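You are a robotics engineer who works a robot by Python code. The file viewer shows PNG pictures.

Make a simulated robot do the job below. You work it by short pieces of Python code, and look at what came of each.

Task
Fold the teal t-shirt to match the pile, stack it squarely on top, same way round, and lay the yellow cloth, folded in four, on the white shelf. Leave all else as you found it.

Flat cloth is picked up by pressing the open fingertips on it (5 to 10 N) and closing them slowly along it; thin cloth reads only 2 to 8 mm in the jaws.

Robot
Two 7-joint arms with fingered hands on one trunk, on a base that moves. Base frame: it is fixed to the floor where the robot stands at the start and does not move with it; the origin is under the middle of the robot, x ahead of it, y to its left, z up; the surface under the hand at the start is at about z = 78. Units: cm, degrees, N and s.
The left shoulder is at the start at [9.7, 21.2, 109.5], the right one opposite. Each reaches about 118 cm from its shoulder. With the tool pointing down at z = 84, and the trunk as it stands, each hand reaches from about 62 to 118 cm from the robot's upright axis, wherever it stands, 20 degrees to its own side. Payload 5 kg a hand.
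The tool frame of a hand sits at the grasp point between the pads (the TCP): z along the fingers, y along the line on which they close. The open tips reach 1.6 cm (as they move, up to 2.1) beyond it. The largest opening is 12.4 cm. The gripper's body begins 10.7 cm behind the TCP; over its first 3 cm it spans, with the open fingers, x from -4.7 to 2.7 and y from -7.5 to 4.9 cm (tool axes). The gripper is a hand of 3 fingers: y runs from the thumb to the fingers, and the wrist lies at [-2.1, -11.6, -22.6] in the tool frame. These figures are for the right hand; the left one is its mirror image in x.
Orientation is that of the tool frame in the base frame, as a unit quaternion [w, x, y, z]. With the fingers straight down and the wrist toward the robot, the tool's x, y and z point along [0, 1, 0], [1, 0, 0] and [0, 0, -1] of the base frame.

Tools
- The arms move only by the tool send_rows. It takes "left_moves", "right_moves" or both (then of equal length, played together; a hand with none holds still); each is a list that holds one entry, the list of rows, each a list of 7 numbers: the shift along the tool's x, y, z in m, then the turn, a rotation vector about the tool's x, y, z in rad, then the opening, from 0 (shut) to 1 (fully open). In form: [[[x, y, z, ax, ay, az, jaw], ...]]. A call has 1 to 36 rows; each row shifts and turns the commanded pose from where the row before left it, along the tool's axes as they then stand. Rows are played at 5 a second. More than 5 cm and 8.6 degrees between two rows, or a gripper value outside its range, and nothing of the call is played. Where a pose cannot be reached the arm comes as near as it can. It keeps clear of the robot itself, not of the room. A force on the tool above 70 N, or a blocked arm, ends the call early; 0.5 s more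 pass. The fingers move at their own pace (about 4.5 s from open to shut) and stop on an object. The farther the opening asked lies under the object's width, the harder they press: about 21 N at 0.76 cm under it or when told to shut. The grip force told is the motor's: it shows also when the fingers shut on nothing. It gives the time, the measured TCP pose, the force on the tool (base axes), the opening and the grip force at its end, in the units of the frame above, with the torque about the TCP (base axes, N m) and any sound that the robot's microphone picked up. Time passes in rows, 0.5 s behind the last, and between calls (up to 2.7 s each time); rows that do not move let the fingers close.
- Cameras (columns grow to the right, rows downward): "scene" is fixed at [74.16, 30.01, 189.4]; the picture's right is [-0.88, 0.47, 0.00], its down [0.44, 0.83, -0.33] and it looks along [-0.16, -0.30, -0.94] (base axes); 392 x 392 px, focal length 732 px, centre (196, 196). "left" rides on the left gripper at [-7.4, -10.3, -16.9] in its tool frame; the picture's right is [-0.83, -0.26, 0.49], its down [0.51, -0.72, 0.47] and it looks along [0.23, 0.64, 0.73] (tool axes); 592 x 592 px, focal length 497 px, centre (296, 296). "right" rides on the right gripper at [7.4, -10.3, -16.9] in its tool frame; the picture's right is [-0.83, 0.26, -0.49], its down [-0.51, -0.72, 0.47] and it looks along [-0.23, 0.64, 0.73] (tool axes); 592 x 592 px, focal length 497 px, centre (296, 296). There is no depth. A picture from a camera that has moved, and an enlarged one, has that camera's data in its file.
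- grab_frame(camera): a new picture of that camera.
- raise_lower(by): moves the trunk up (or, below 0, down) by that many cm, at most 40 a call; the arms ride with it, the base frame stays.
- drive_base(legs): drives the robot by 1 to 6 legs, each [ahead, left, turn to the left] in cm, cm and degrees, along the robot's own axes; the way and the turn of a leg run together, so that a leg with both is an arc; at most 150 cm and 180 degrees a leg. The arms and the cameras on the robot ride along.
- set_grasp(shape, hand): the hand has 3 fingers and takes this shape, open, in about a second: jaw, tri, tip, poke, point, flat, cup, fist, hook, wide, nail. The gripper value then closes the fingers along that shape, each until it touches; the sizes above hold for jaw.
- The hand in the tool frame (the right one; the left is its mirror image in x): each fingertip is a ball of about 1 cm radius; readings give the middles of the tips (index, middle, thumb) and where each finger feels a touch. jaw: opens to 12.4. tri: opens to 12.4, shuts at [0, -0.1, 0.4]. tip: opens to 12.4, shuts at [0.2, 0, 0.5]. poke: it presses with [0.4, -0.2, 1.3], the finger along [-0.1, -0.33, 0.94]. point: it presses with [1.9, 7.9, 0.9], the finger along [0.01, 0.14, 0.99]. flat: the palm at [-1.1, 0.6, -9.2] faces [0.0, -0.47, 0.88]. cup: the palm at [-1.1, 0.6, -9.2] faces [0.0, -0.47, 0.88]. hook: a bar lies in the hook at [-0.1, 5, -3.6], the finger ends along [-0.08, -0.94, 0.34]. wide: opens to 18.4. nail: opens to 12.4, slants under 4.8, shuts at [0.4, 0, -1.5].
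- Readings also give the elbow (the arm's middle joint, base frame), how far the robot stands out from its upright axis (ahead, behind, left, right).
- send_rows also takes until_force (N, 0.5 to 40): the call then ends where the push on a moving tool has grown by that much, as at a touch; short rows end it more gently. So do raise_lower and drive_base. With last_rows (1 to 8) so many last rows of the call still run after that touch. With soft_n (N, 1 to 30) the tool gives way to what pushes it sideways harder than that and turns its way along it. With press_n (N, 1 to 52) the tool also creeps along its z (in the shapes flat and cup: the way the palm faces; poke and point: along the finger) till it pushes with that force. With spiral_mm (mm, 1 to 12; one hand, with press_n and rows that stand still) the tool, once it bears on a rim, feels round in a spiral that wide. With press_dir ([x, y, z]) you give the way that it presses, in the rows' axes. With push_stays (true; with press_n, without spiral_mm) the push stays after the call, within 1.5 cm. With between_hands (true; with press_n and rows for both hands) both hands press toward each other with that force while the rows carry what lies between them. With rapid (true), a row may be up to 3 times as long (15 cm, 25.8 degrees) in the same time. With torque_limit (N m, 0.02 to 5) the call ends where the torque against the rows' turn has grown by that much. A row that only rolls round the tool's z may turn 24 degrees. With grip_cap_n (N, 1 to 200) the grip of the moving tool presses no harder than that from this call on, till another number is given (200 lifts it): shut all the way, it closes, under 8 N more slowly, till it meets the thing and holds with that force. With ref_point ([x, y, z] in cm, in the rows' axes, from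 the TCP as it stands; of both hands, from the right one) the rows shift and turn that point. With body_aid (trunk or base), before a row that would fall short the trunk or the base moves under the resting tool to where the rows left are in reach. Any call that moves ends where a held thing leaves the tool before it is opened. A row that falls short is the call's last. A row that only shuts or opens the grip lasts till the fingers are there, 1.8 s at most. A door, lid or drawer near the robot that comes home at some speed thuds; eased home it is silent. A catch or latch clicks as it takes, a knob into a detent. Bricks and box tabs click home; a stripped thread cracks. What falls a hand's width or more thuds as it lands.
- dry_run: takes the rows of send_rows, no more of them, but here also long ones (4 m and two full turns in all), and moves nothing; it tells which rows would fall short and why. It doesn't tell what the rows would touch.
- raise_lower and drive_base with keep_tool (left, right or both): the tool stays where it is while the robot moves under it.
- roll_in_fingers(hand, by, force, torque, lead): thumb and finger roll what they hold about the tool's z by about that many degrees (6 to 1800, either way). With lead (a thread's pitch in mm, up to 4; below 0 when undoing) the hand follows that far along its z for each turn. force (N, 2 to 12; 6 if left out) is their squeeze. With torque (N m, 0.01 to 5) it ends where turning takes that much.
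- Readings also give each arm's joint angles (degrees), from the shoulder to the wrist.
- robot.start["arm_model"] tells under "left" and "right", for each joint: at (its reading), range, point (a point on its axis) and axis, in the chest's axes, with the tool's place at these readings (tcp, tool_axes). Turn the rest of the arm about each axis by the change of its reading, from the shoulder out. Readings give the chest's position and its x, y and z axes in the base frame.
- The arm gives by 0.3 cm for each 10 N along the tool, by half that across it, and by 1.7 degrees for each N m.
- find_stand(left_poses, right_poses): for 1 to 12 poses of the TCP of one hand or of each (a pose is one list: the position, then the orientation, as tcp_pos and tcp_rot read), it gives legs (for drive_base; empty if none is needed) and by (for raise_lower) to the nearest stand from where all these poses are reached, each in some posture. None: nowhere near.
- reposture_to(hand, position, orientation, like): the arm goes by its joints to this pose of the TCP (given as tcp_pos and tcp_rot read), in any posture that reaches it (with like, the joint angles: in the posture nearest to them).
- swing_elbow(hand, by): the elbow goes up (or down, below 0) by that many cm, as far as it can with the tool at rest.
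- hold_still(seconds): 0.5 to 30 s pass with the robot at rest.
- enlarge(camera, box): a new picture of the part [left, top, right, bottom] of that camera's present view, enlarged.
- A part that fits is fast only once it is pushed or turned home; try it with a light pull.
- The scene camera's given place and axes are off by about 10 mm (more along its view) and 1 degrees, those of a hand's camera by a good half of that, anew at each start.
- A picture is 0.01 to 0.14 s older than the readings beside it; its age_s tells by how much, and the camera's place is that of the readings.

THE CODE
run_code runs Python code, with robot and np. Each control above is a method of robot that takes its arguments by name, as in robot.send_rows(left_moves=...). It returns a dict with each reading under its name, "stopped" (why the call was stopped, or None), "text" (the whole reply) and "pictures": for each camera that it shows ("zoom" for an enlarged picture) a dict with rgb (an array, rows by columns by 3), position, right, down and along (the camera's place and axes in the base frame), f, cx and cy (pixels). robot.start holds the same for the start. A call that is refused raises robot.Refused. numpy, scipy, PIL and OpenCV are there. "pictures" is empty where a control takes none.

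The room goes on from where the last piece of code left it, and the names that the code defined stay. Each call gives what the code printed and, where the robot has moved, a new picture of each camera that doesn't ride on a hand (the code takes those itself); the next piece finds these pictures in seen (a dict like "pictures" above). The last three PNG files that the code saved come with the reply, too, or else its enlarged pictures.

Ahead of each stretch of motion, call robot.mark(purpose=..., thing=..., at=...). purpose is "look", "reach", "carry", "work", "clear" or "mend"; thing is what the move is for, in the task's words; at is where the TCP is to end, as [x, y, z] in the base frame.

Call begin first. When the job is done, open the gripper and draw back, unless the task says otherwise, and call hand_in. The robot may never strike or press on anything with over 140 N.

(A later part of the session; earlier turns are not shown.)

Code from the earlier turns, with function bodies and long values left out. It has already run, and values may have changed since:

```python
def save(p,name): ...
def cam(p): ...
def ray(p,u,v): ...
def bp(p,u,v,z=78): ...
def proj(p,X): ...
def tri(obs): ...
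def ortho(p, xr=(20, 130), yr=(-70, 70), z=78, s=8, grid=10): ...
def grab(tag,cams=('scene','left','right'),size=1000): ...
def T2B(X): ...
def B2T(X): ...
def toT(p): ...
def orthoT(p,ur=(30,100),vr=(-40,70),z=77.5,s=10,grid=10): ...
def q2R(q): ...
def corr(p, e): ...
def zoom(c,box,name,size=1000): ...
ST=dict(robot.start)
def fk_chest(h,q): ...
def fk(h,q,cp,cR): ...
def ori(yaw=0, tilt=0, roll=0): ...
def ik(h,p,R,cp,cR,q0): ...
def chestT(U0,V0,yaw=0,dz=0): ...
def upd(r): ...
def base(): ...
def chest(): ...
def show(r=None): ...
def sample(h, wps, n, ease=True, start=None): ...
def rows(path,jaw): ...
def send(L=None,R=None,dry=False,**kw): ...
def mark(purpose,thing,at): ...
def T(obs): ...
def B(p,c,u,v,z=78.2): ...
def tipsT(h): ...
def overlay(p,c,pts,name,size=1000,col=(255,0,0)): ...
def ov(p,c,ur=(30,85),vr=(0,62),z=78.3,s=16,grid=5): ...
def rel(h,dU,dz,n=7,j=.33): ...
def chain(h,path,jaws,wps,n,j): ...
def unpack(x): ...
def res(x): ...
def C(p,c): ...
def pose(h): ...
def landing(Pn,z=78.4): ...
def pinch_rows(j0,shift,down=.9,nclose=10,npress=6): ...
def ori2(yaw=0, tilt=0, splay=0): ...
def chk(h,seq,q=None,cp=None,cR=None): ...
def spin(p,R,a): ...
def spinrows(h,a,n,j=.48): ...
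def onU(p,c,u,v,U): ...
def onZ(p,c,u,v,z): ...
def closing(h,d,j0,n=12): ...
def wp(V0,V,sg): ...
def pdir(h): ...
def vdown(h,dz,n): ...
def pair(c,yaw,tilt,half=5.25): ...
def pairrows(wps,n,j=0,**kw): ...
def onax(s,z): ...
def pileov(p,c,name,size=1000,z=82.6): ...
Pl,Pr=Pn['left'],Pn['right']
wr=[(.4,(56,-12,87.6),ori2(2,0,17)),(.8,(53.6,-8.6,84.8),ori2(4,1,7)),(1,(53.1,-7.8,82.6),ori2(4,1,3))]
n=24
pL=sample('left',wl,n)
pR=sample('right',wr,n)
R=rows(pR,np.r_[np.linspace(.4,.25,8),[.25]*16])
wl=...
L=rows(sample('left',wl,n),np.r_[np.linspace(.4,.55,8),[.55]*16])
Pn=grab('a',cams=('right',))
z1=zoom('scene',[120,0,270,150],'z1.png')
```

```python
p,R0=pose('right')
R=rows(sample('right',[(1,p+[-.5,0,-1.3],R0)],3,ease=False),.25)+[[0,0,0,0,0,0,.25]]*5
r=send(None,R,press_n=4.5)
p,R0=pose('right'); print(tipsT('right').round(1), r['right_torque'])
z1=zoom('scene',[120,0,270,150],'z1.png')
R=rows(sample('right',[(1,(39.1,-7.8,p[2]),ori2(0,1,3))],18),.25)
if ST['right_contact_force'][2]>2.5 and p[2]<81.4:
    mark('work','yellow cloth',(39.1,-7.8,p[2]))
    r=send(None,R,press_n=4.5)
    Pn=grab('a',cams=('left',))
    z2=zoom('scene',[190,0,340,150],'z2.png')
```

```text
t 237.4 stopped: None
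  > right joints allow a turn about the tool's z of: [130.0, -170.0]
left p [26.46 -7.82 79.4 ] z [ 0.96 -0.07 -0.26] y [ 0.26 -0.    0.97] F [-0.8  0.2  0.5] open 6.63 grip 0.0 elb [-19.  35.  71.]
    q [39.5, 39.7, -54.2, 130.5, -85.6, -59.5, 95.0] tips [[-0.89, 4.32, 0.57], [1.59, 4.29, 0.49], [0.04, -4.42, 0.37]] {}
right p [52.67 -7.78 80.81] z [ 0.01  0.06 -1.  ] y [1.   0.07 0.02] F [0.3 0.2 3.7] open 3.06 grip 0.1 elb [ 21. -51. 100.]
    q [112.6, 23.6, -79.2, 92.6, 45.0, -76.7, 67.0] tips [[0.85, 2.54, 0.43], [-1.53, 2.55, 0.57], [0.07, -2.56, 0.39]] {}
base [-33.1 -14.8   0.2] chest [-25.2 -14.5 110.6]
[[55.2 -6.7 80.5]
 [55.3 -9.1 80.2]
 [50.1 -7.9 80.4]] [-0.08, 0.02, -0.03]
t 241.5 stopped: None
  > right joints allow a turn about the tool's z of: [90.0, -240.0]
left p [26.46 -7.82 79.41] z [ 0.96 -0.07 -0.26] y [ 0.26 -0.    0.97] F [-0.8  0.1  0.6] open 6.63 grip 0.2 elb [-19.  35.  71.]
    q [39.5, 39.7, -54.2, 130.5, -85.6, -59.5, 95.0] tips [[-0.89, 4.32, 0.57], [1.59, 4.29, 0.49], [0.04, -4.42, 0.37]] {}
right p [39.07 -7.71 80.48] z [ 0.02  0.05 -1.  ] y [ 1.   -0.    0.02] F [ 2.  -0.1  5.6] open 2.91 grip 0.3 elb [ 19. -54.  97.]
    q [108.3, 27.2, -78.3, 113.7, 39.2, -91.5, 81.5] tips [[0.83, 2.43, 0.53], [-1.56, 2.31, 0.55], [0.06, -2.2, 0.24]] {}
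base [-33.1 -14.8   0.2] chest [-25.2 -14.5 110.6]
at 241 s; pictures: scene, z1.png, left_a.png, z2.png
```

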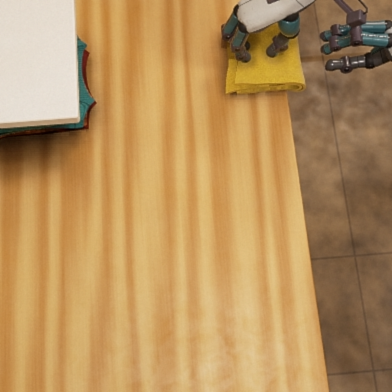

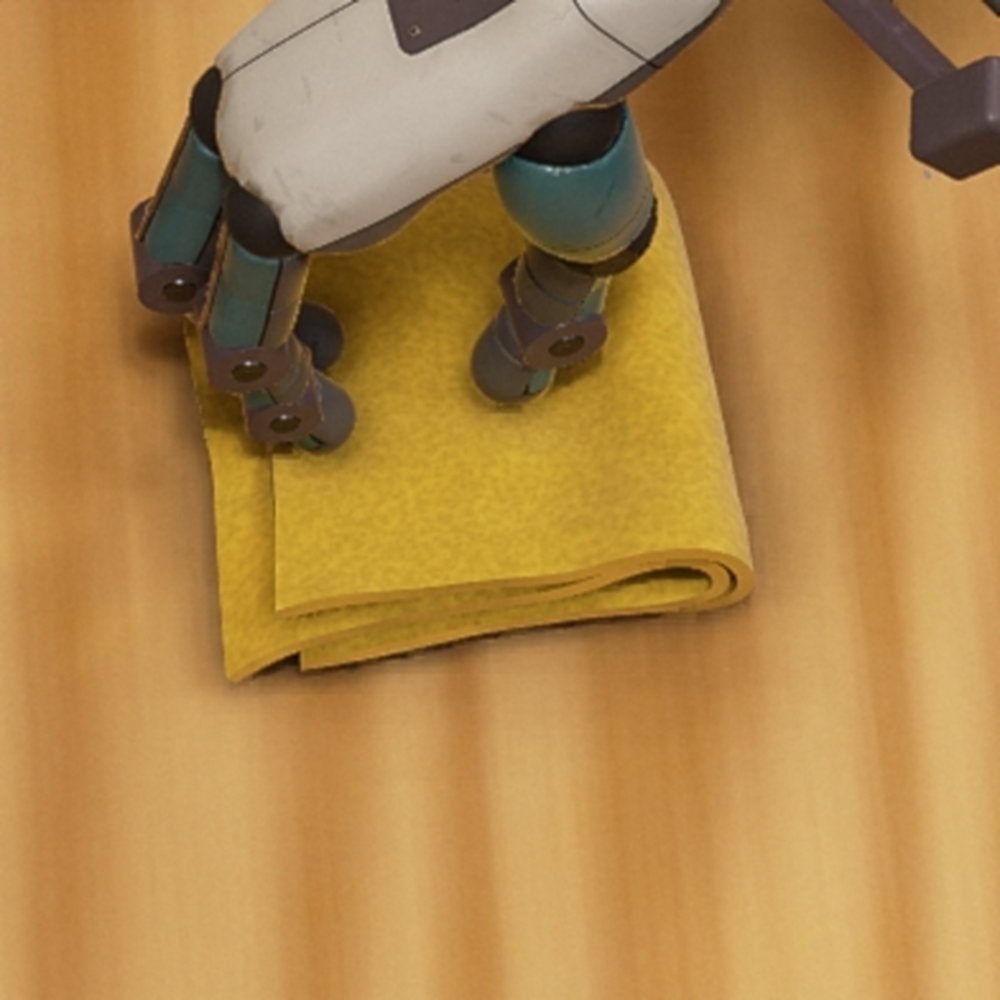

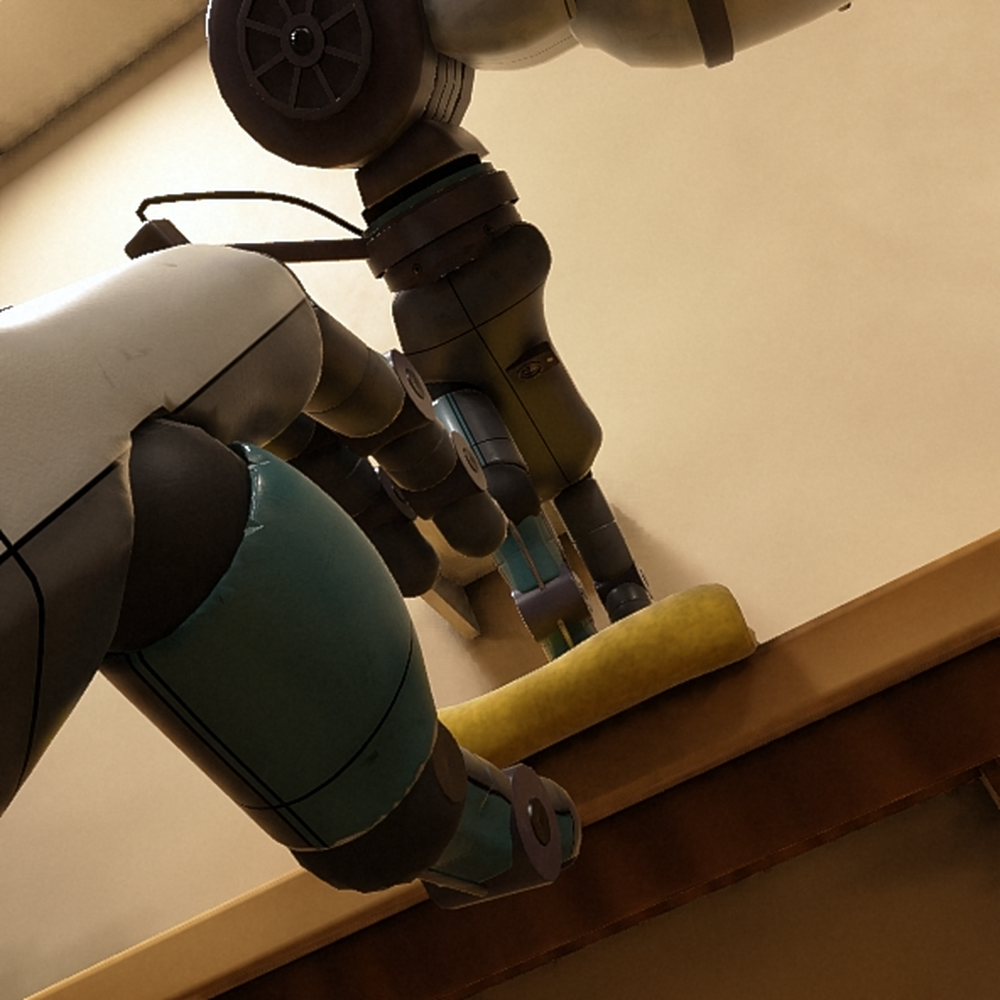

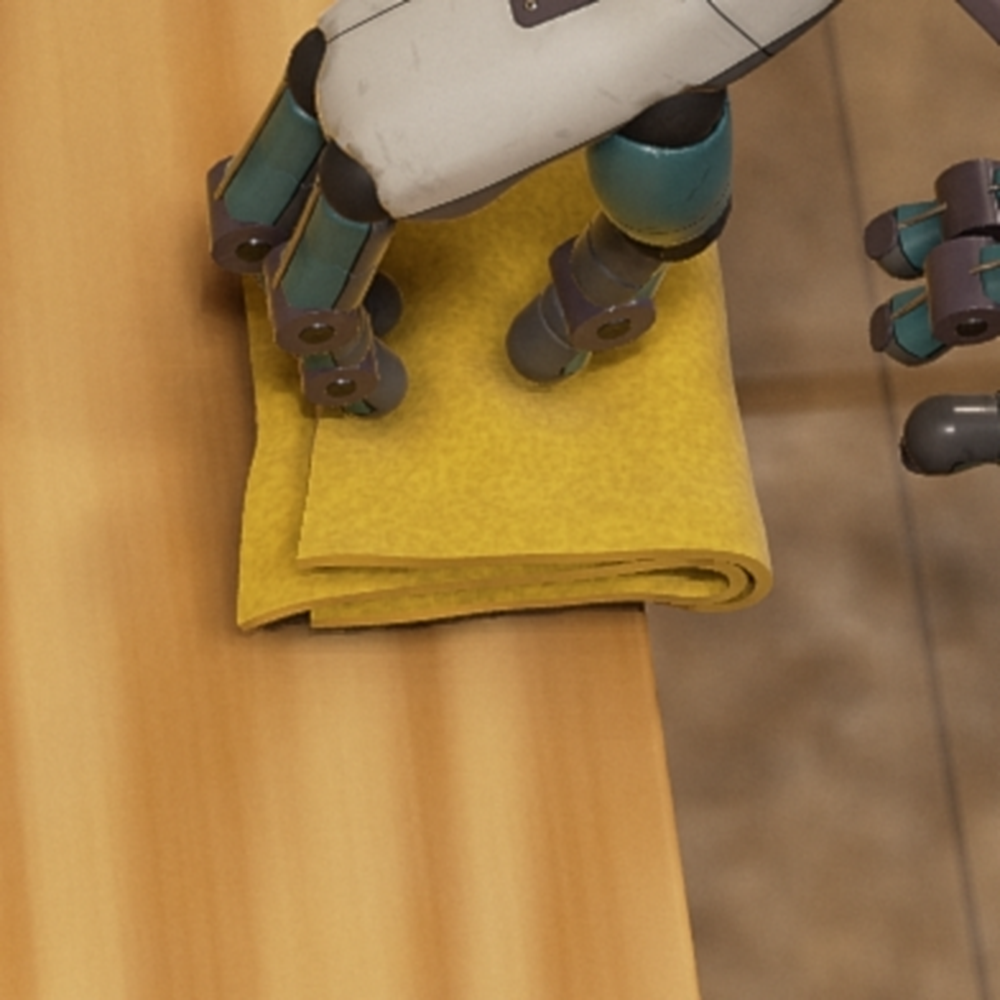

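```python
print('fold left',B(z2,'scene',772,585,79),'mid',B(z2,'scene',732,380,79.4),B(z2,'scene',717,260,79.4))
print('far',B(z2,'scene',240,627,79),B(z2,'scene',311,627,78.6),B(z2,'scene',298,562,80.3),B(z2,'scene',245,290,79.5))
Pl=Pn['left']
print('roll top/bot',[onU(Pl,'left',u,v,32.8).tolist() for u,v in[(715,585),(755,650),(560,657),(590,722),(445,708)]])
print(tipsT('right').round(1),tipsT('left').round(1))
```

```text
fold left [32.1 -1.  79. ] mid [32.4 -6.8 79.4] [ 32.3 -10.4  79.4]
far [45.8 -0.9 79. ] [44.  -0.9 78.6] [44.3 -1.9 80.3] [ 44.8 -10.4  79.5]
roll top/bot [[32.8, -13.9, 80.0], [32.8, -14.0, 77.6], [32.8, -8.4, 80.1], [32.8, -8.4, 77.8], [32.8, -4.1, 80.3]]
[[41.5 -6.9 80. ]
 [41.4 -9.2 79.9]
 [36.9 -7.6 80.2]] [[28.1 -8.8 83.5]
 [28.1 -6.3 83.4]
 [25.7 -7.8 75. ]]
at 241 s; pictures: none, as the robot has not moved
```

```python
p,R0=pose('right')
r=send(None,rows(sample('right',[(1,p+[-1.1,0,0],R0)],4),.25),press_n=4)
pr,Rr=pose('right'); pl,Rl=pose('left')
n=20
pR=sample('right',[(.25,pr+[.4,-.2,3.5],Rr),(.6,(40.5,-16,89),ori2(0,5,3)),(1,(41,-26,92),ori2(0,12,3))],n)
R=rows(pR,np.r_[[.25]*4,np.linspace(.25,.9,16)])
pL=[(pl,Rl)]*9+sample('left',[(1,(34.4,-7.7,79.4),ori2(0,75,-4))],n-9)
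L=rows(pL,.55)
d=send(L,R,dry=True)
if 'every row' in d['text']:
    mark('reach','yellow cloth',(34.4,-7.7,79.4))
    r=send(L,R)
    Pn=grab('a',cams=('left','right'))
    z2=zoom('scene',[190,0,340,150],'z2.png')
    print(tipsT('left').round(1))
```

```text
t 242.6 stopped: None
  > right joints allow a turn about the tool's z of: [90.0, -240.0]
left p [26.46 -7.82 79.41] z [ 0.96 -0.07 -0.26] y [ 0.26 -0.    0.97] F [-1.   0.   0.6] open 6.63 grip 0.1 elb [-19.  35.  71.]
    q [39.5, 39.7, -54.2, 130.5, -85.6, -59.5, 95.0] tips [[-0.89, 4.32, 0.57], [1.59, 4.29, 0.49], [0.04, -4.42, 0.37]] {}
right p [38.   -7.7  80.51] z [ 0.02  0.05 -1.  ] y [ 1.   -0.    0.02] F [1.5 0.2 4.1] open 2.91 grip 0.5 elb [ 19. -54.  97.]
    q [108.0, 27.3, -78.3, 115.2, 39.1, -92.6, 82.2] tips [[0.83, 2.43, 0.53], [-1.56, 2.31, 0.55], [-0.08, -2.36, 0.33]] {}
base [-33.1 -14.8   0.2] chest [-25.2 -14.5 110.6]
DRY: every row is in reach
left fingertips at the last pose, as now bent (base frame): [[30.1, -21.5, 83.0], [31.2, -19.3, 83.0], [28.3, -19.8, 74.6]]
right fingertips at the last pose, as now bent (base frame): [[30.5, -40.0, 92.4], [29.6, -42.1, 92.3], [25.9, -39.0, 91.6]]
t 247.1 stopped: None
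  > left joints allow a turn about the tool's z of: [270.0, -180.0]
  > right joints allow a turn about the tool's z of: [100.0, -240.0]
left p [34.31 -7.66 79.32] z [ 0.96 -0.07 -0.26] y [ 0.26 -0.    0.96] F [-6.4  0.3  0.2] open 6.78 grip 0.1 elb [-14.  33.  71.]
    q [45.9, 36.9, -51.3, 123.4, -80.0, -55.1, 96.3] tips [[-0.89, 4.32, 0.57], [1.59, 4.29, 0.49], [-0.03, -4.61, 0.27]] {}
right p [ 41.05 -26.05  91.82] z [ 0.2   0.05 -0.98] y [0.98 0.   0.21] F [0.1 0.6 0.1] open 10.26 grip 0.2 elb [  9. -70. 103.]
    q [111.8, 49.9, -70.2, 124.9, 42.3, -83.6, 71.2] tips [[0.76, 6.06, 0.48], [-1.54, 6.13, 0.46], [-0.01, -6.22, 0.36]] {}
base [-33.1 -14.8   0.2] chest [-25.2 -14.4 110.6]
[[35.9 -8.6 83.4]
 [36.  -6.1 83.3]
 [33.3 -7.7 74.8]]
at 247 s; pictures: scene, left_a.png, right_a.png, z2.png
```

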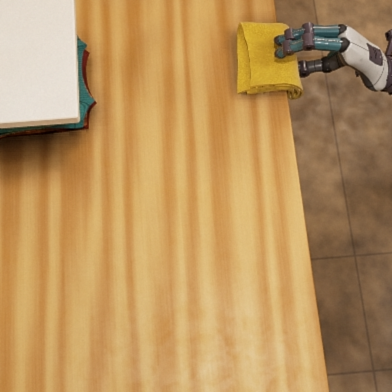

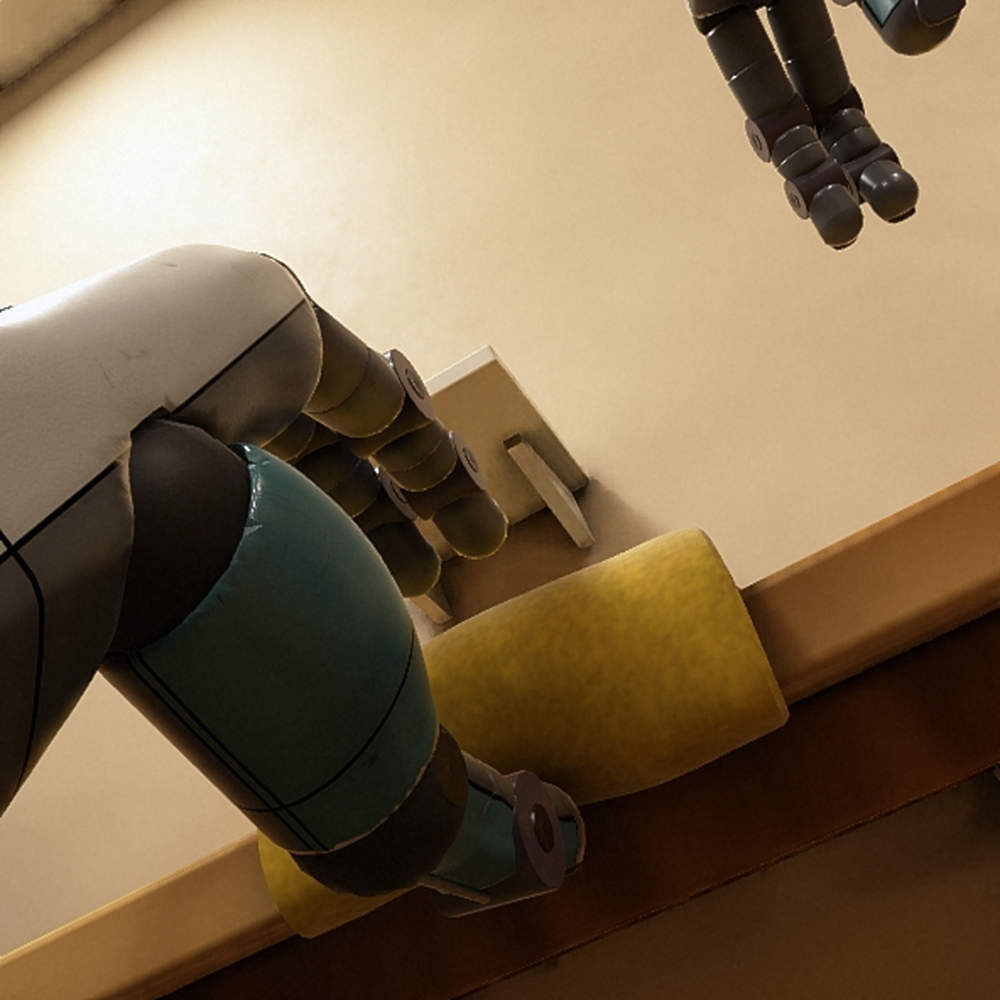

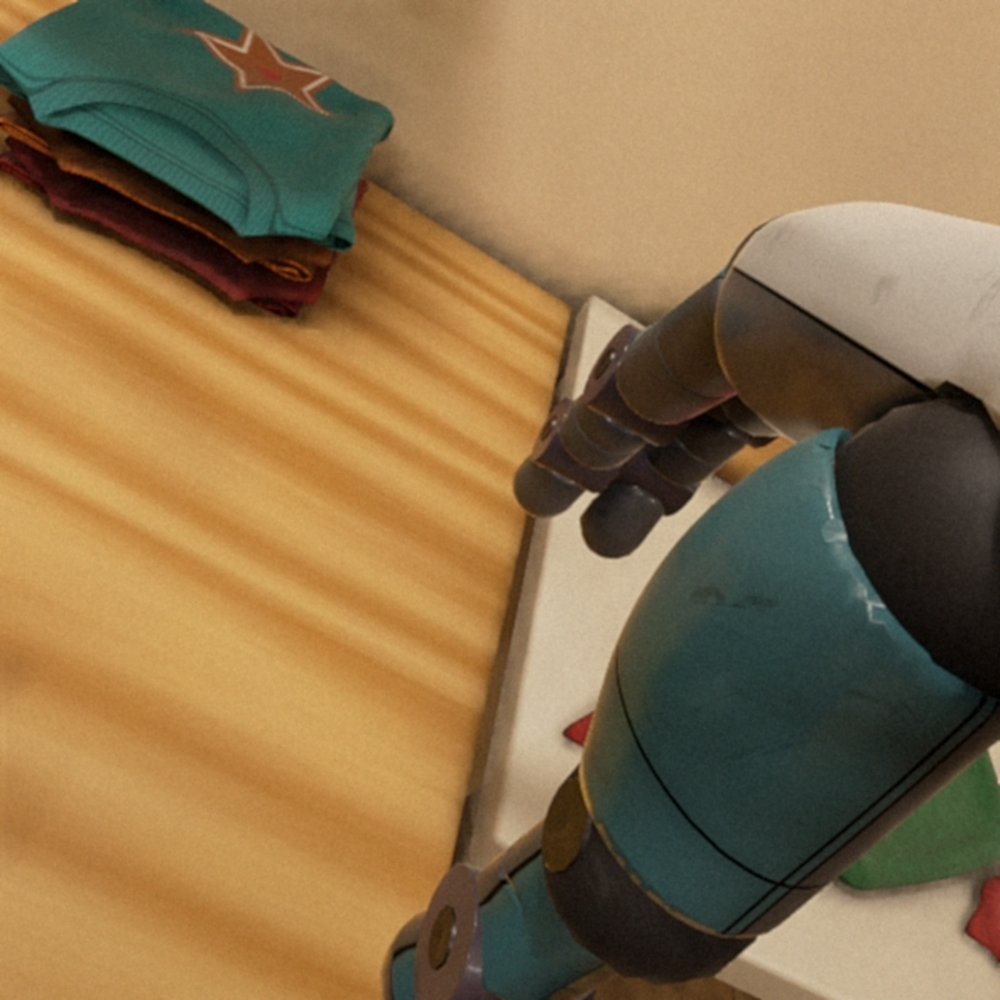

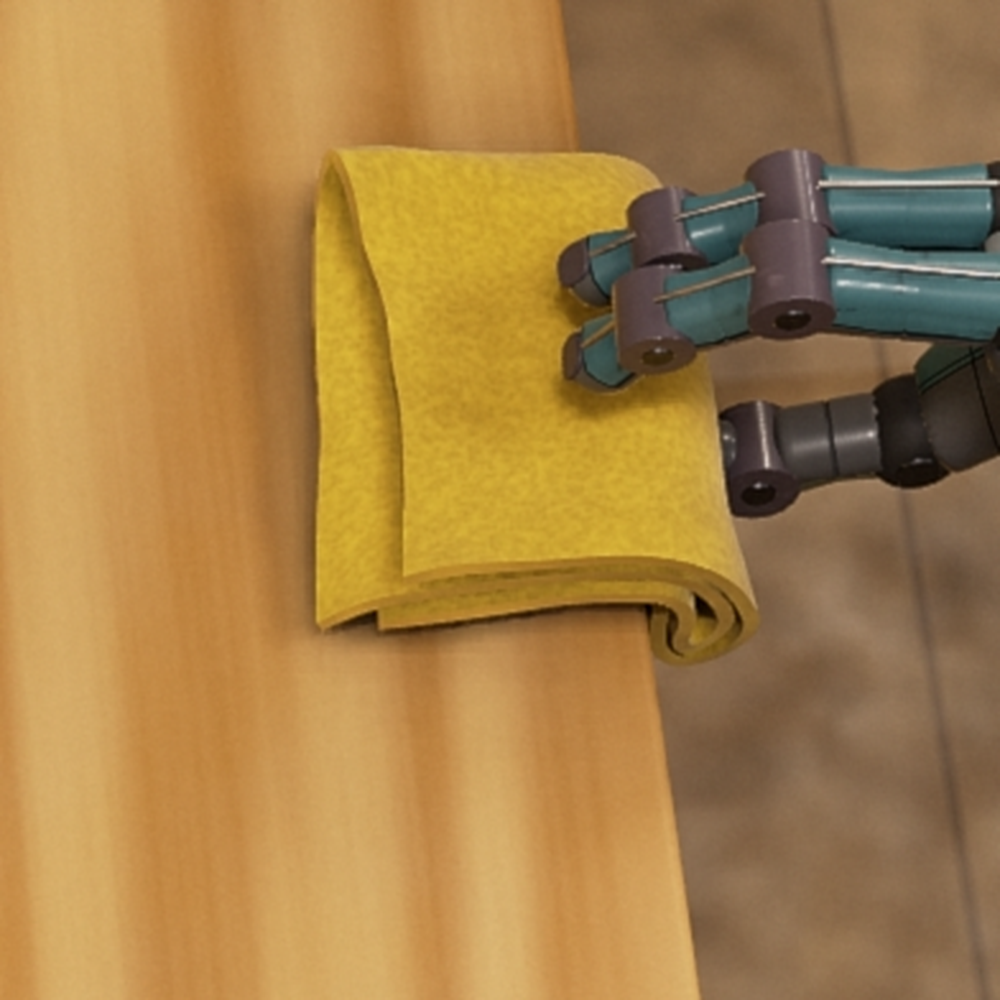

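```python
z3=zoom('scene',[255,50,321,116],'z3.png')
print('far: L3',B(z2,'scene',318,628,79),'L2',B(z2,'scene',380,628,78.6),'L4',B(z2,'scene',404,580,80.2),'right',B(z2,'scene',330,150,80))
Pl=Pn['left']
print('right end bottom',[onU(Pl,'left',787,720,u).tolist() for u in(33,34,35)])
print('left end bottom',[onU(Pl,'left',305,937,u).tolist() for u in(33,34,35)])
print('mid bottom',[onU(Pl,'left',600,800,u).tolist() for u in(33,34,35)])
print('table edge top/bot',onU(Pl,'left',900,513,35.1),onU(Pl,'left',900,650,35.1))
print(T([(Pl,'left',305,937),(z2,'scene',690,664)]))
```

```text
far: L3 [43.8 -0.7 79. ] L2 [42.2 -0.8 78.6] L4 [41.7 -1.2 80.2] right [ 42.2 -14.1  80. ]
right end bottom [[33.0, -13.7, 74.7], [34.0, -13.7, 74.8], [35.0, -13.7, 74.9]]
left end bottom [[33.0, -1.6, 74.8], [34.0, -1.0, 74.9], [35.0, -0.4, 75.0]]
mid bottom [[33.0, -9.4, 74.8], [34.0, -9.2, 74.9], [35.0, -8.9, 75.0]]
table edge top/bot [ 35.1 -18.3  78. ] [ 35.1 -16.7  75.2]
(array([33.7, -1.1, 74.9]), array([0.12, 0.12]))
at 247 s; pictures: z3.png
```

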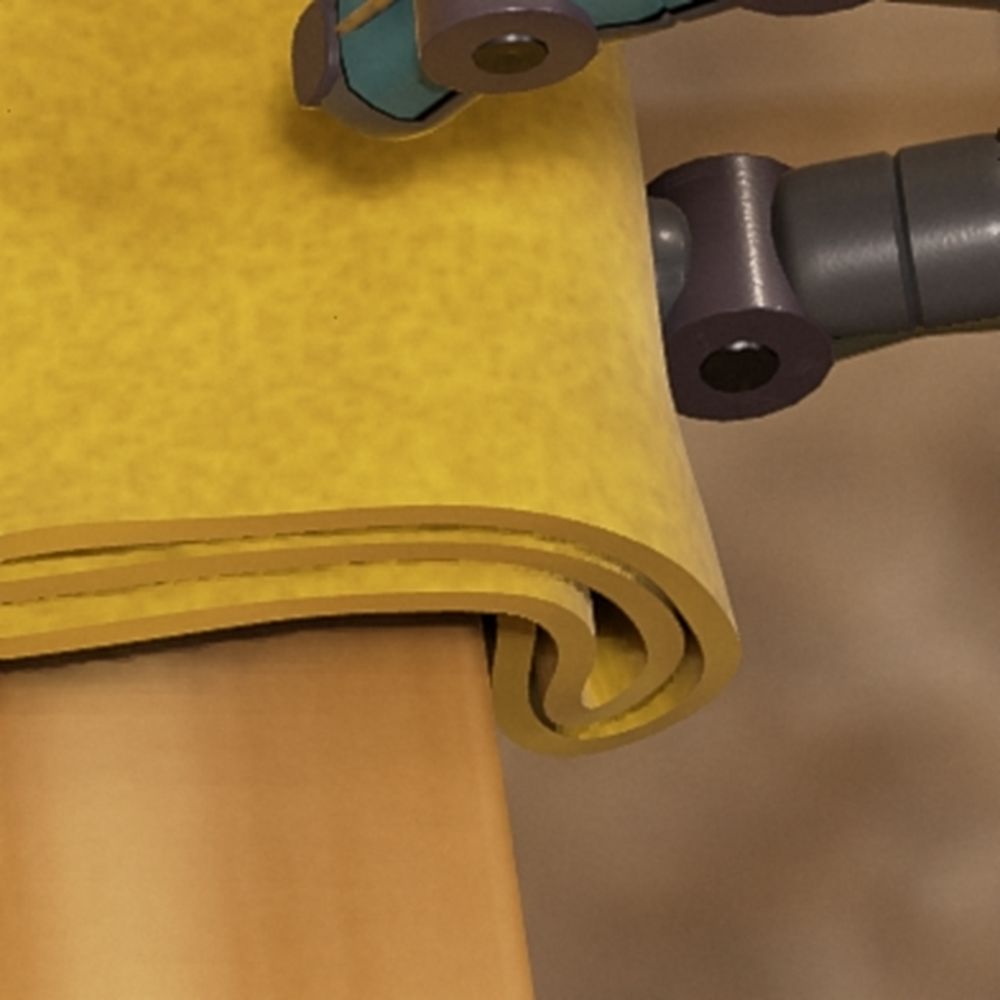

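```python
pr,Rr=pose('right')
n=20
pR=sample('right',[(.55,(40.2,-15.5,88),ori2(0,3,11)),(.85,(38.9,-11.9,84.2),ori2(0,0,14)),(1,(38.8,-11.5,82.2),ori2(0,0,14))],n)
R=rows(pR,np.r_[np.linspace(.85,.12,17),[.12]*3])
d=send(None,R,dry=True)
if 'every row' in d['text']:
    mark('mend','yellow cloth',(38.8,-11.5,80.8))
    r=send(None,R,until_force=6)
    print(tipsT('right').round(1))
    z2=zoom('scene',[190,0,340,150],'z2.png')
    Pn=grab('a',cams=('left',))
```

```text
DRY: every row is in reach
right fingertips at the last pose, as now bent (base frame): [[37.6, -27.1, 82.5], [36.7, -29.2, 81.9], [25.4, -22.9, 82.5]]
t 255.2 stopped: None
  > right joints allow a turn about the tool's z of: [90.0, -240.0]
left p [34.29 -7.66 79.3 ] z [ 0.96 -0.07 -0.27] y [ 0.27 -0.    0.96] F [-6.1  0.4 -0.4] open 6.78 grip 0.0 elb [-14.  33.  71.]
    q [45.9, 36.9, -51.3, 123.4, -80.0, -55.2, 96.3] tips [[-0.89, 4.32, 0.57], [1.59, 4.29, 0.49], [0.03, -4.5, 0.37]] {}
right p [ 38.76 -11.42  82.21] z [-0.    0.24 -0.97] y [ 1. -0. -0.] F [0.3 0.6 0.3] open 1.56 grip 0.1 elb [ 15. -61.  96.]
    q [104.3, 35.9, -72.2, 118.0, 43.4, -81.8, 81.7] tips [[0.75, 1.72, 0.52], [-1.49, 1.72, 0.45], [0.05, -1.94, 0.34]] {}
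base [-33.1 -14.8   0.2] chest [-25.2 -14.5 110.7]
[[ 40.5 -10.6  81.9]
 [ 40.5 -12.8  81.4]
 [ 36.8 -11.3  81.9]]
at 255 s; pictures: scene, z2.png, left_a.png
```

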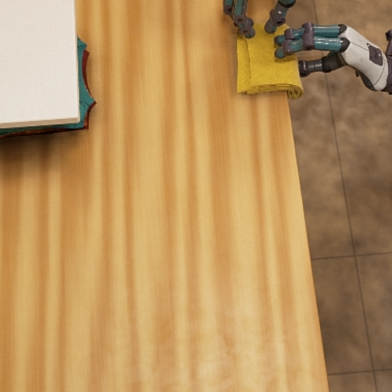

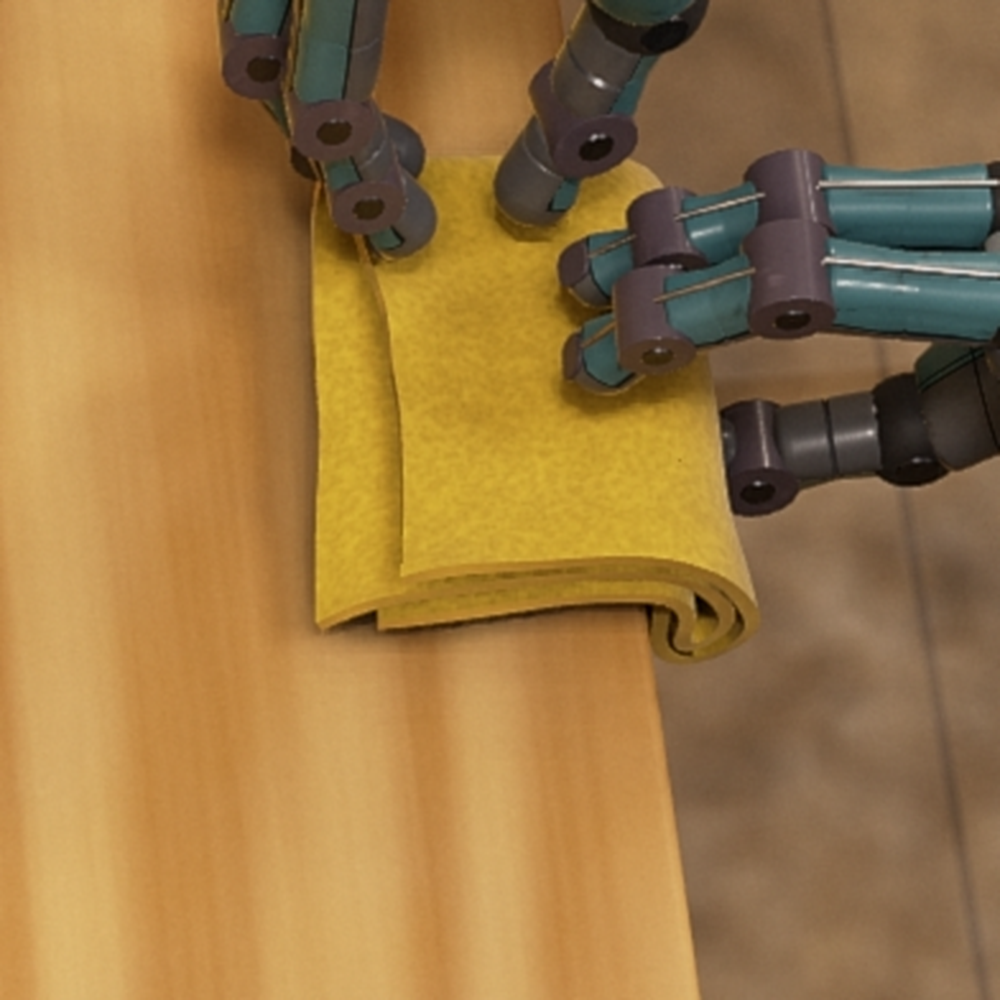

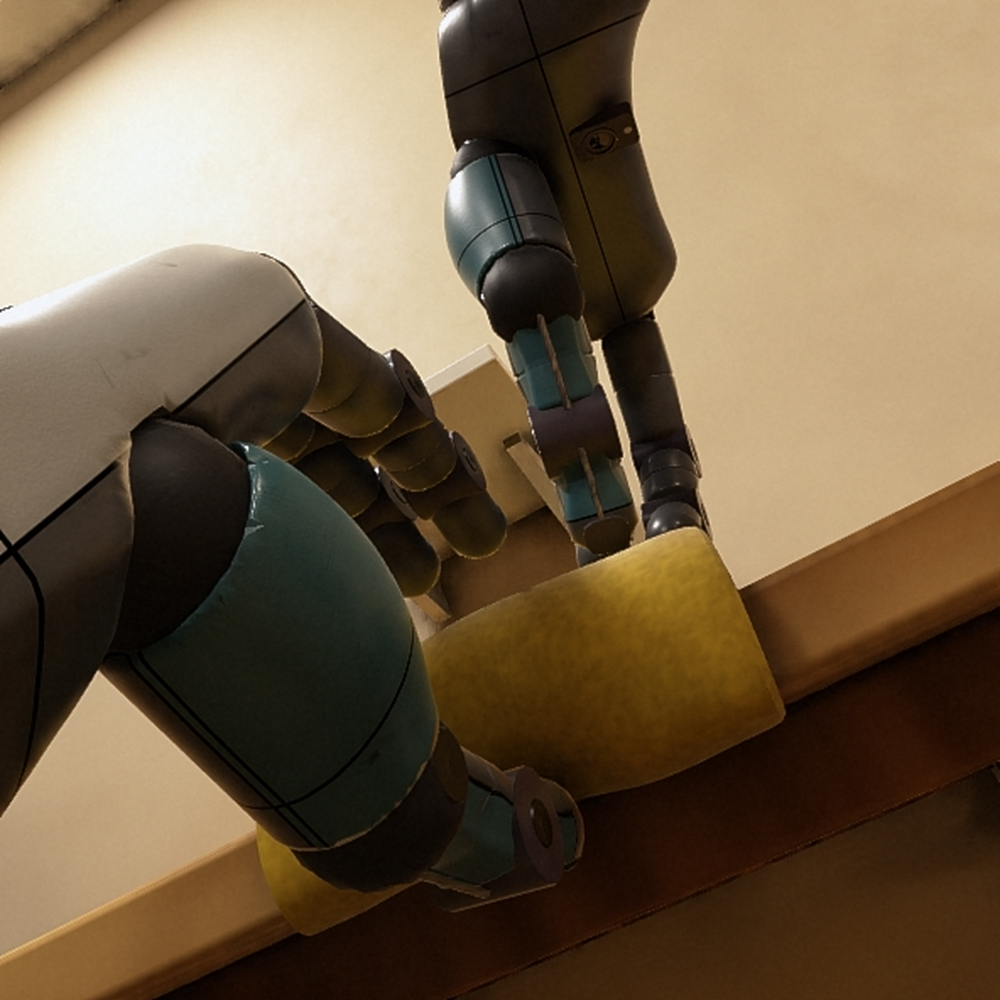

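```python
p,R0=pose('right')
R=rows(sample('right',[(1,p+[0,.1,-1.0],R0)],2,ease=False),.12)+[[0,0,0,0,0,0,.12]]*5
r=send(None,R,press_n=4.5)
print(tipsT('right').round(1), r['right_torque'])
if ST['right_contact_force'][2]>2.5:
    p,R0=pose('left')
    L=rows(sample('left',[(.5,p+[-1.3,0,-.4],R0),(1,p+[-1.5,0,-1.6],R0)],6),.55)
    r=send(L,None)
    print(tipsT('left').round(1))
z2=zoom('scene',[215,5,325,115],'z2.png')
Pn=grab('a',cams=('left',))
```

```text
t 256.9 stopped: None
  > right joints allow a turn about the tool's z of: [100.0, -240.0]
left p [34.29 -7.66 79.3 ] z [ 0.96 -0.07 -0.27] y [ 0.27 -0.    0.96] F [-5.9  0.3 -0.5] open 6.78 grip 0.0 elb [-14.  33.  71.]
    q [45.9, 36.9, -51.3, 123.3, -80.0, -55.1, 96.4] tips [[-0.89, 4.32, 0.57], [1.59, 4.29, 0.49], [-0.02, -4.51, 0.27]] {}
right p [ 38.74 -11.23  80.84] z [-0.    0.24 -0.97] y [ 1. -0. -0.] F [-0.2  0.2  3.9] open 1.5 grip 0.0 elb [ 15. -61.  95.]
    q [103.2, 35.8, -72.6, 117.8, 41.9, -81.2, 81.9] tips [[0.75, 1.72, 0.52], [-1.55, 1.75, 0.41], [0.1, -1.83, 0.32]] {}
base [-33.1 -14.8   0.2] chest [-25.3 -14.5 110.7]
[[ 40.5 -10.4  80.5]
 [ 40.5 -12.6  80.1]
 [ 36.9 -11.1  80.6]] [-0.03, 0.05, -0.02]
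t 258.5 stopped: None
  > left joints allow a turn about the tool's z of: [270.0, -100.0]
left p [32.92 -7.65 77.75] z [ 0.96 -0.07 -0.26] y [ 0.26 -0.    0.97] F [-1.  -0.1  0.4] open 6.72 grip 0.2 elb [-15.  34.  70.]
    q [44.6, 37.4, -52.6, 122.9, -83.2, -56.5, 98.6] tips [[-0.89, 4.32, 0.57], [1.59, 4.29, 0.49], [-0.01, -4.47, 0.36]] {}
right p [ 38.78 -11.23  80.81] z [-0.    0.24 -0.97] y [ 1. -0. -0.] F [-0.9  0.9  3.7] open 1.56 grip 0.1 elb [ 15. -61.  95.]
    q [103.3, 35.7, -72.6, 117.7, 42.0, -81.3, 81.8] tips [[0.75, 1.72, 0.52], [-1.49, 1.69, 0.52], [0.1, -1.83, 0.32]] {}
base [-33.1 -14.8   0.2] chest [-25.2 -14.5 110.6]
[[34.5 -8.6 81.8]
 [34.6 -6.1 81.7]
 [32.1 -7.7 73.3]]
at 259 s; pictures: scene, z2.png, left_a.png
```

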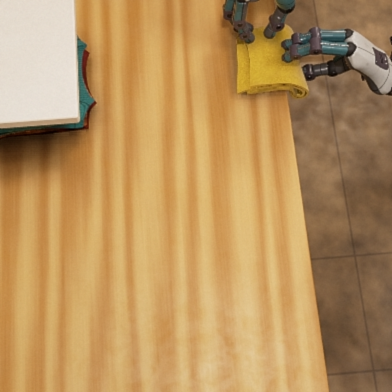

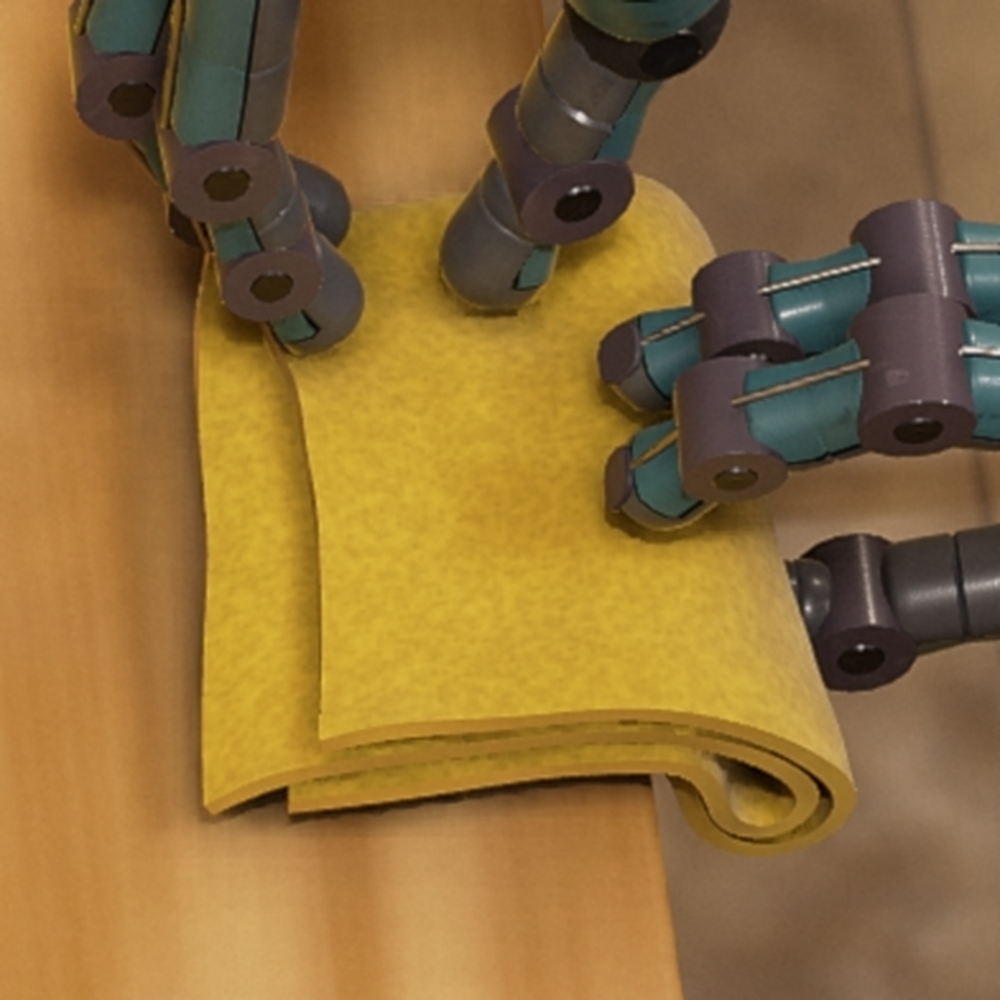

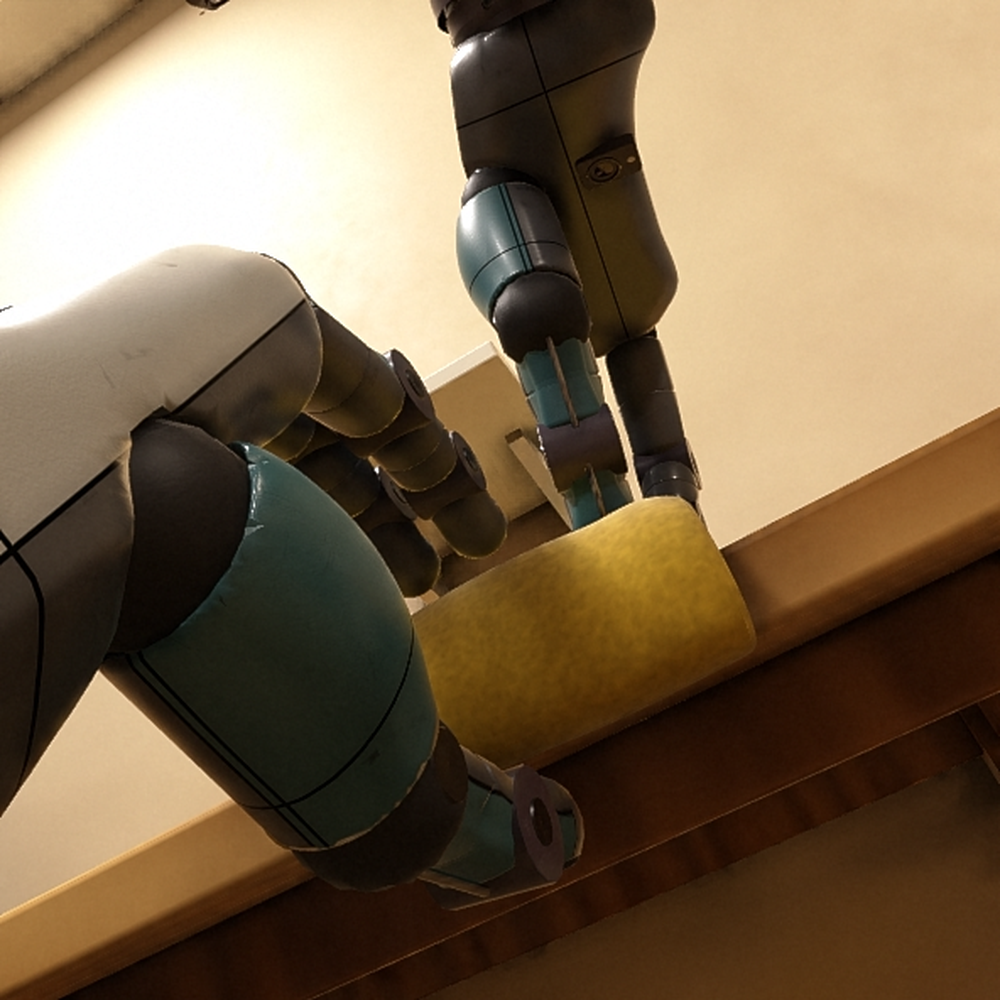

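```python
Pl=Pn['left']
for u,v in[(750,655),(600,728),(520,765)]: print([onU(Pl,'left',u,v,U_).tolist() for U_ in(32.5,33.5)])
def onV(p,c,u,v,V):
    s_=p['rgb'].shape[0]/1000; o,w=ray(C(p,c),u*s_,v*s_); return (o+w*(V-o[1])/w[1]).round(1)
print([onV(z2,'scene',u,v,-1.3).tolist() for u,v in[(672,785),(700,835),(755,856),(820,838),(856,795),(820,748),(700,712),(653,775)]])
```

```text
[[32.5, -13.7, 74.8], [33.5, -13.7, 75.0]]
[[32.5, -9.8, 74.8], [33.5, -9.6, 75.0]]
[[32.5, -7.7, 74.8], [33.5, -7.4, 75.0]]
[[34.7, -1.3, 77.5], [33.9, -1.3, 75.3], [32.7, -1.3, 74.2], [31.5, -1.3, 74.8], [31.0, -1.3, 76.5], [32.1, -1.3, 78.6], [34.6, -1.3, 80.4], [35.2, -1.3, 77.9]]
at 259 s; pictures: none, as the robot has not moved
```

```python
p,R0=pose('left'); Rg=ori2(0,75,-4); o=np.array([.82,0,4.45])
w=[(.3,np.array([33.85,-7.1,73.25])+o,Rg),(.55,np.array([33.7,-7.1,74.4])+o,Rg),(.78,np.array([33.45,-7.1,75.6])+o,Rg),(1,np.array([33.3,-7.1,76.8])+o,Rg)]
L=rows(sample('left',w,14),.55)
d=send(L,None,dry=True)
mark('reach','yellow cloth',(34.1,-7.1,81.2))
r=send(L,None,until_force=6)
print(tipsT('left').round(1))
z2=zoom('scene',[215,5,325,115],'z2.png')
Pn=grab('a',cams=('left',))
```

```text
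DRY: every row is in reach
left fingertips at the last pose, as now bent (base frame): [[30.1, -20.9, 84.9], [31.2, -18.6, 84.8], [28.3, -19.2, 76.4]]
t 261.6 stopped: None
  > left joints allow a turn about the tool's z of: [270.0, -180.0]
left p [34.14 -7.08 81.19] z [ 0.96 -0.07 -0.26] y [0.26 0.01 0.97] F [-1.   0.1  0.2] open 6.72 grip 0.1 elb [-14.  34.  71.]
    q [46.4, 37.8, -50.7, 125.5, -78.1, -55.5, 95.0] tips [[-0.89, 4.32, 0.57], [1.59, 4.29, 0.49], [-0.01, -4.47, 0.36]] {}
right p [ 38.78 -11.23  80.81] z [-0.    0.24 -0.97] y [ 1.  0. -0.] F [-0.5  0.7  3.7] open 1.38 grip 0.1 elb [ 15. -61.  95.]
    q [103.2, 35.7, -72.6, 117.7, 42.0, -81.2, 81.8] tips [[0.75, 1.72, 0.52], [-1.56, 1.64, 0.4], [0.01, -1.76, 0.38]] {}
base [-33.1 -14.8   0.2] chest [-25.2 -14.5 110.6]
[[35.7 -8.  85.2]
 [35.8 -5.5 85.2]
 [33.3 -7.1 76.8]]
at 262 s; pictures: scene, z2.png, left_a.png
```

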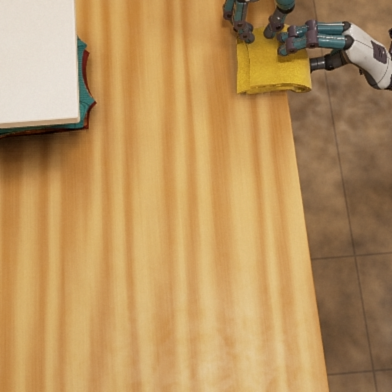

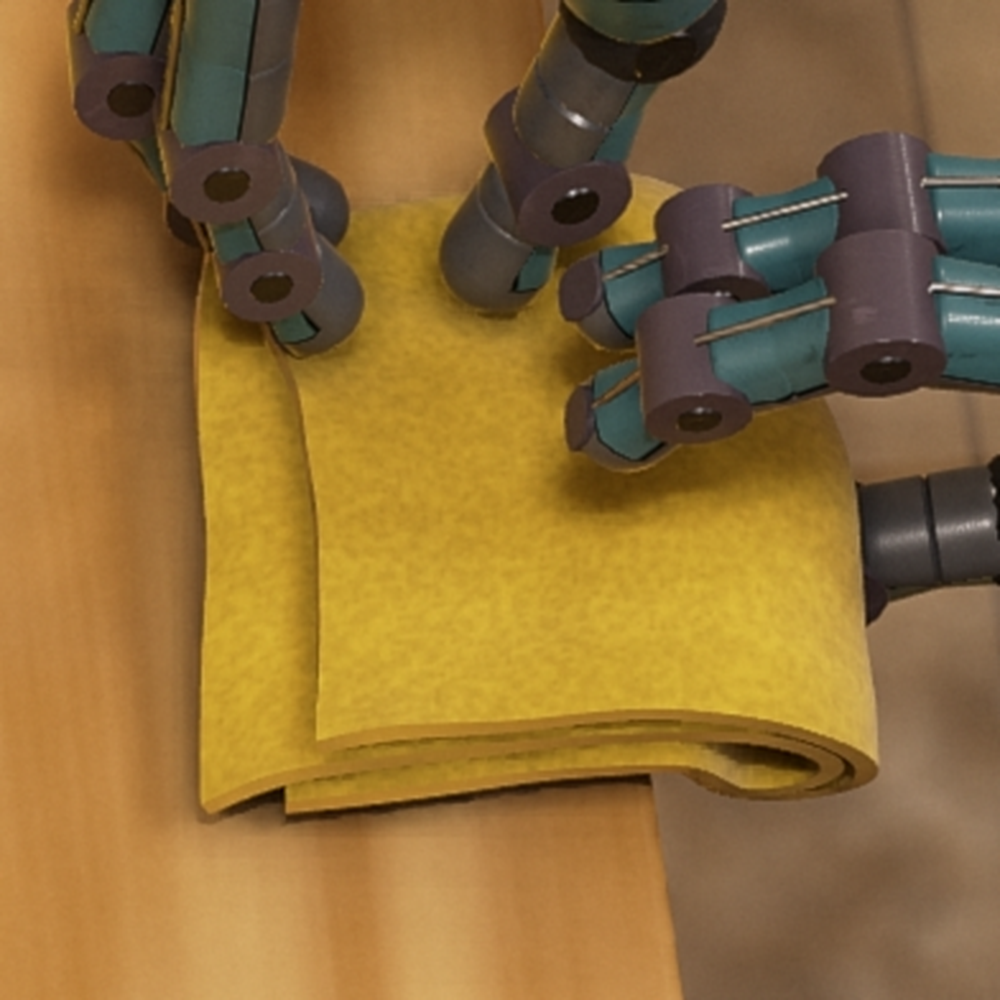

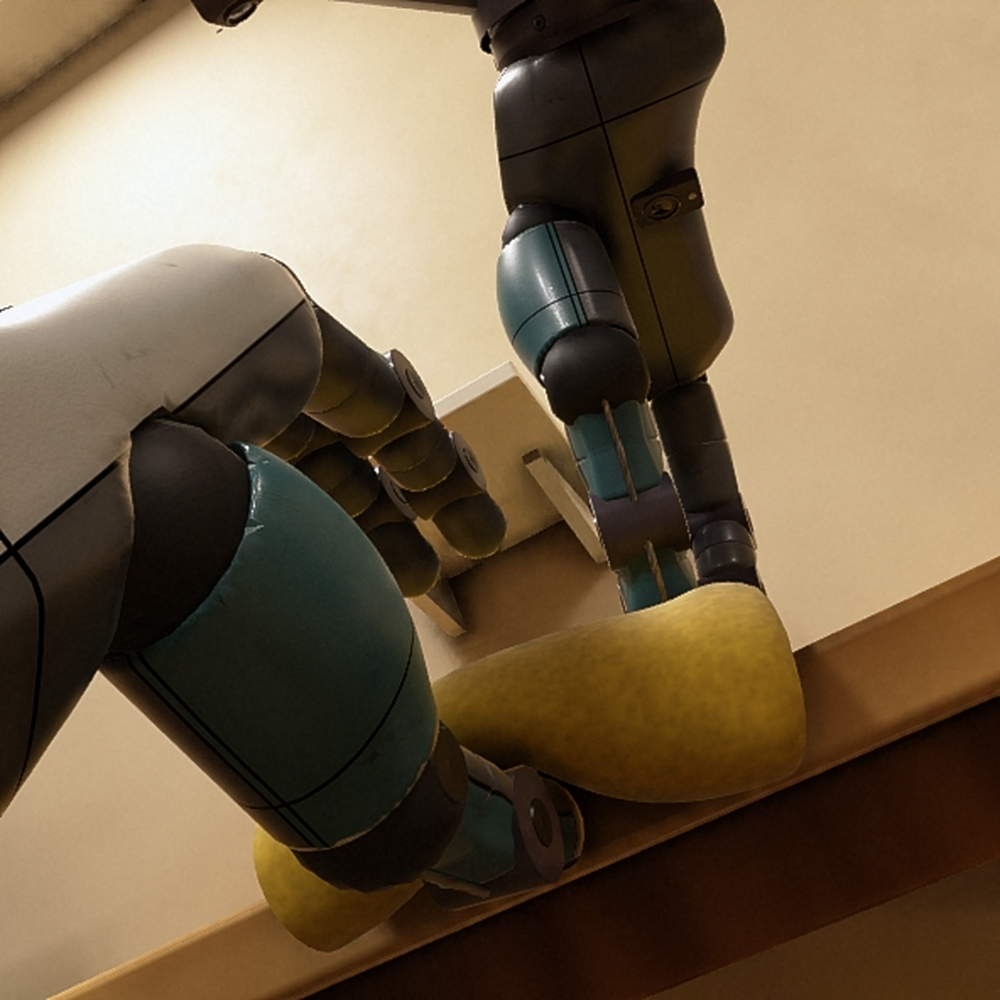

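```python
L=closing('left',[-.65,0,-1.9],.55)
r=send(L,None)
z2=zoom('scene',[215,5,325,115],'z2.png')
Pn=grab('a',cams=('left',))
print(tipsT('left').round(1))
```

```text
t 265.0 stopped: None
  > left joints allow a turn about the tool's z of: [270.0, -110.0]
left p [33.53 -7.1  79.39] z [ 0.96 -0.07 -0.25] y [0.26 0.01 0.97] F [-0.4 -0.6  3.6] open 0.42 grip 20.6 elb [-15.  34.  71.]
    q [45.0, 37.8, -51.2, 124.1, -81.3, -55.7, 97.7] tips [[-0.69, 1.02, 0.46], [1.54, 1.05, 0.46], [0.28, -1.83, 0.44]] {}
right p [ 38.81 -11.26  80.78] z [-0.    0.24 -0.97] y [ 1. -0. -0.] F [0.6 0.4 3.2] open 1.08 grip 0.8 elb [ 15. -61.  95.]
    q [103.2, 35.7, -72.6, 117.7, 41.9, -81.2, 81.8] tips [[0.88, 1.36, 0.54], [-1.51, 1.37, 0.44], [0.14, -1.62, 0.33]] {}
base [-33.1 -14.8   0.2] chest [-25.2 -14.5 110.6]
[[34.2 -7.8 80.3]
 [34.4 -5.6 80.3]
 [33.5 -6.9 77.5]]
at 265 s; pictures: scene, z2.png, left_a.png
```

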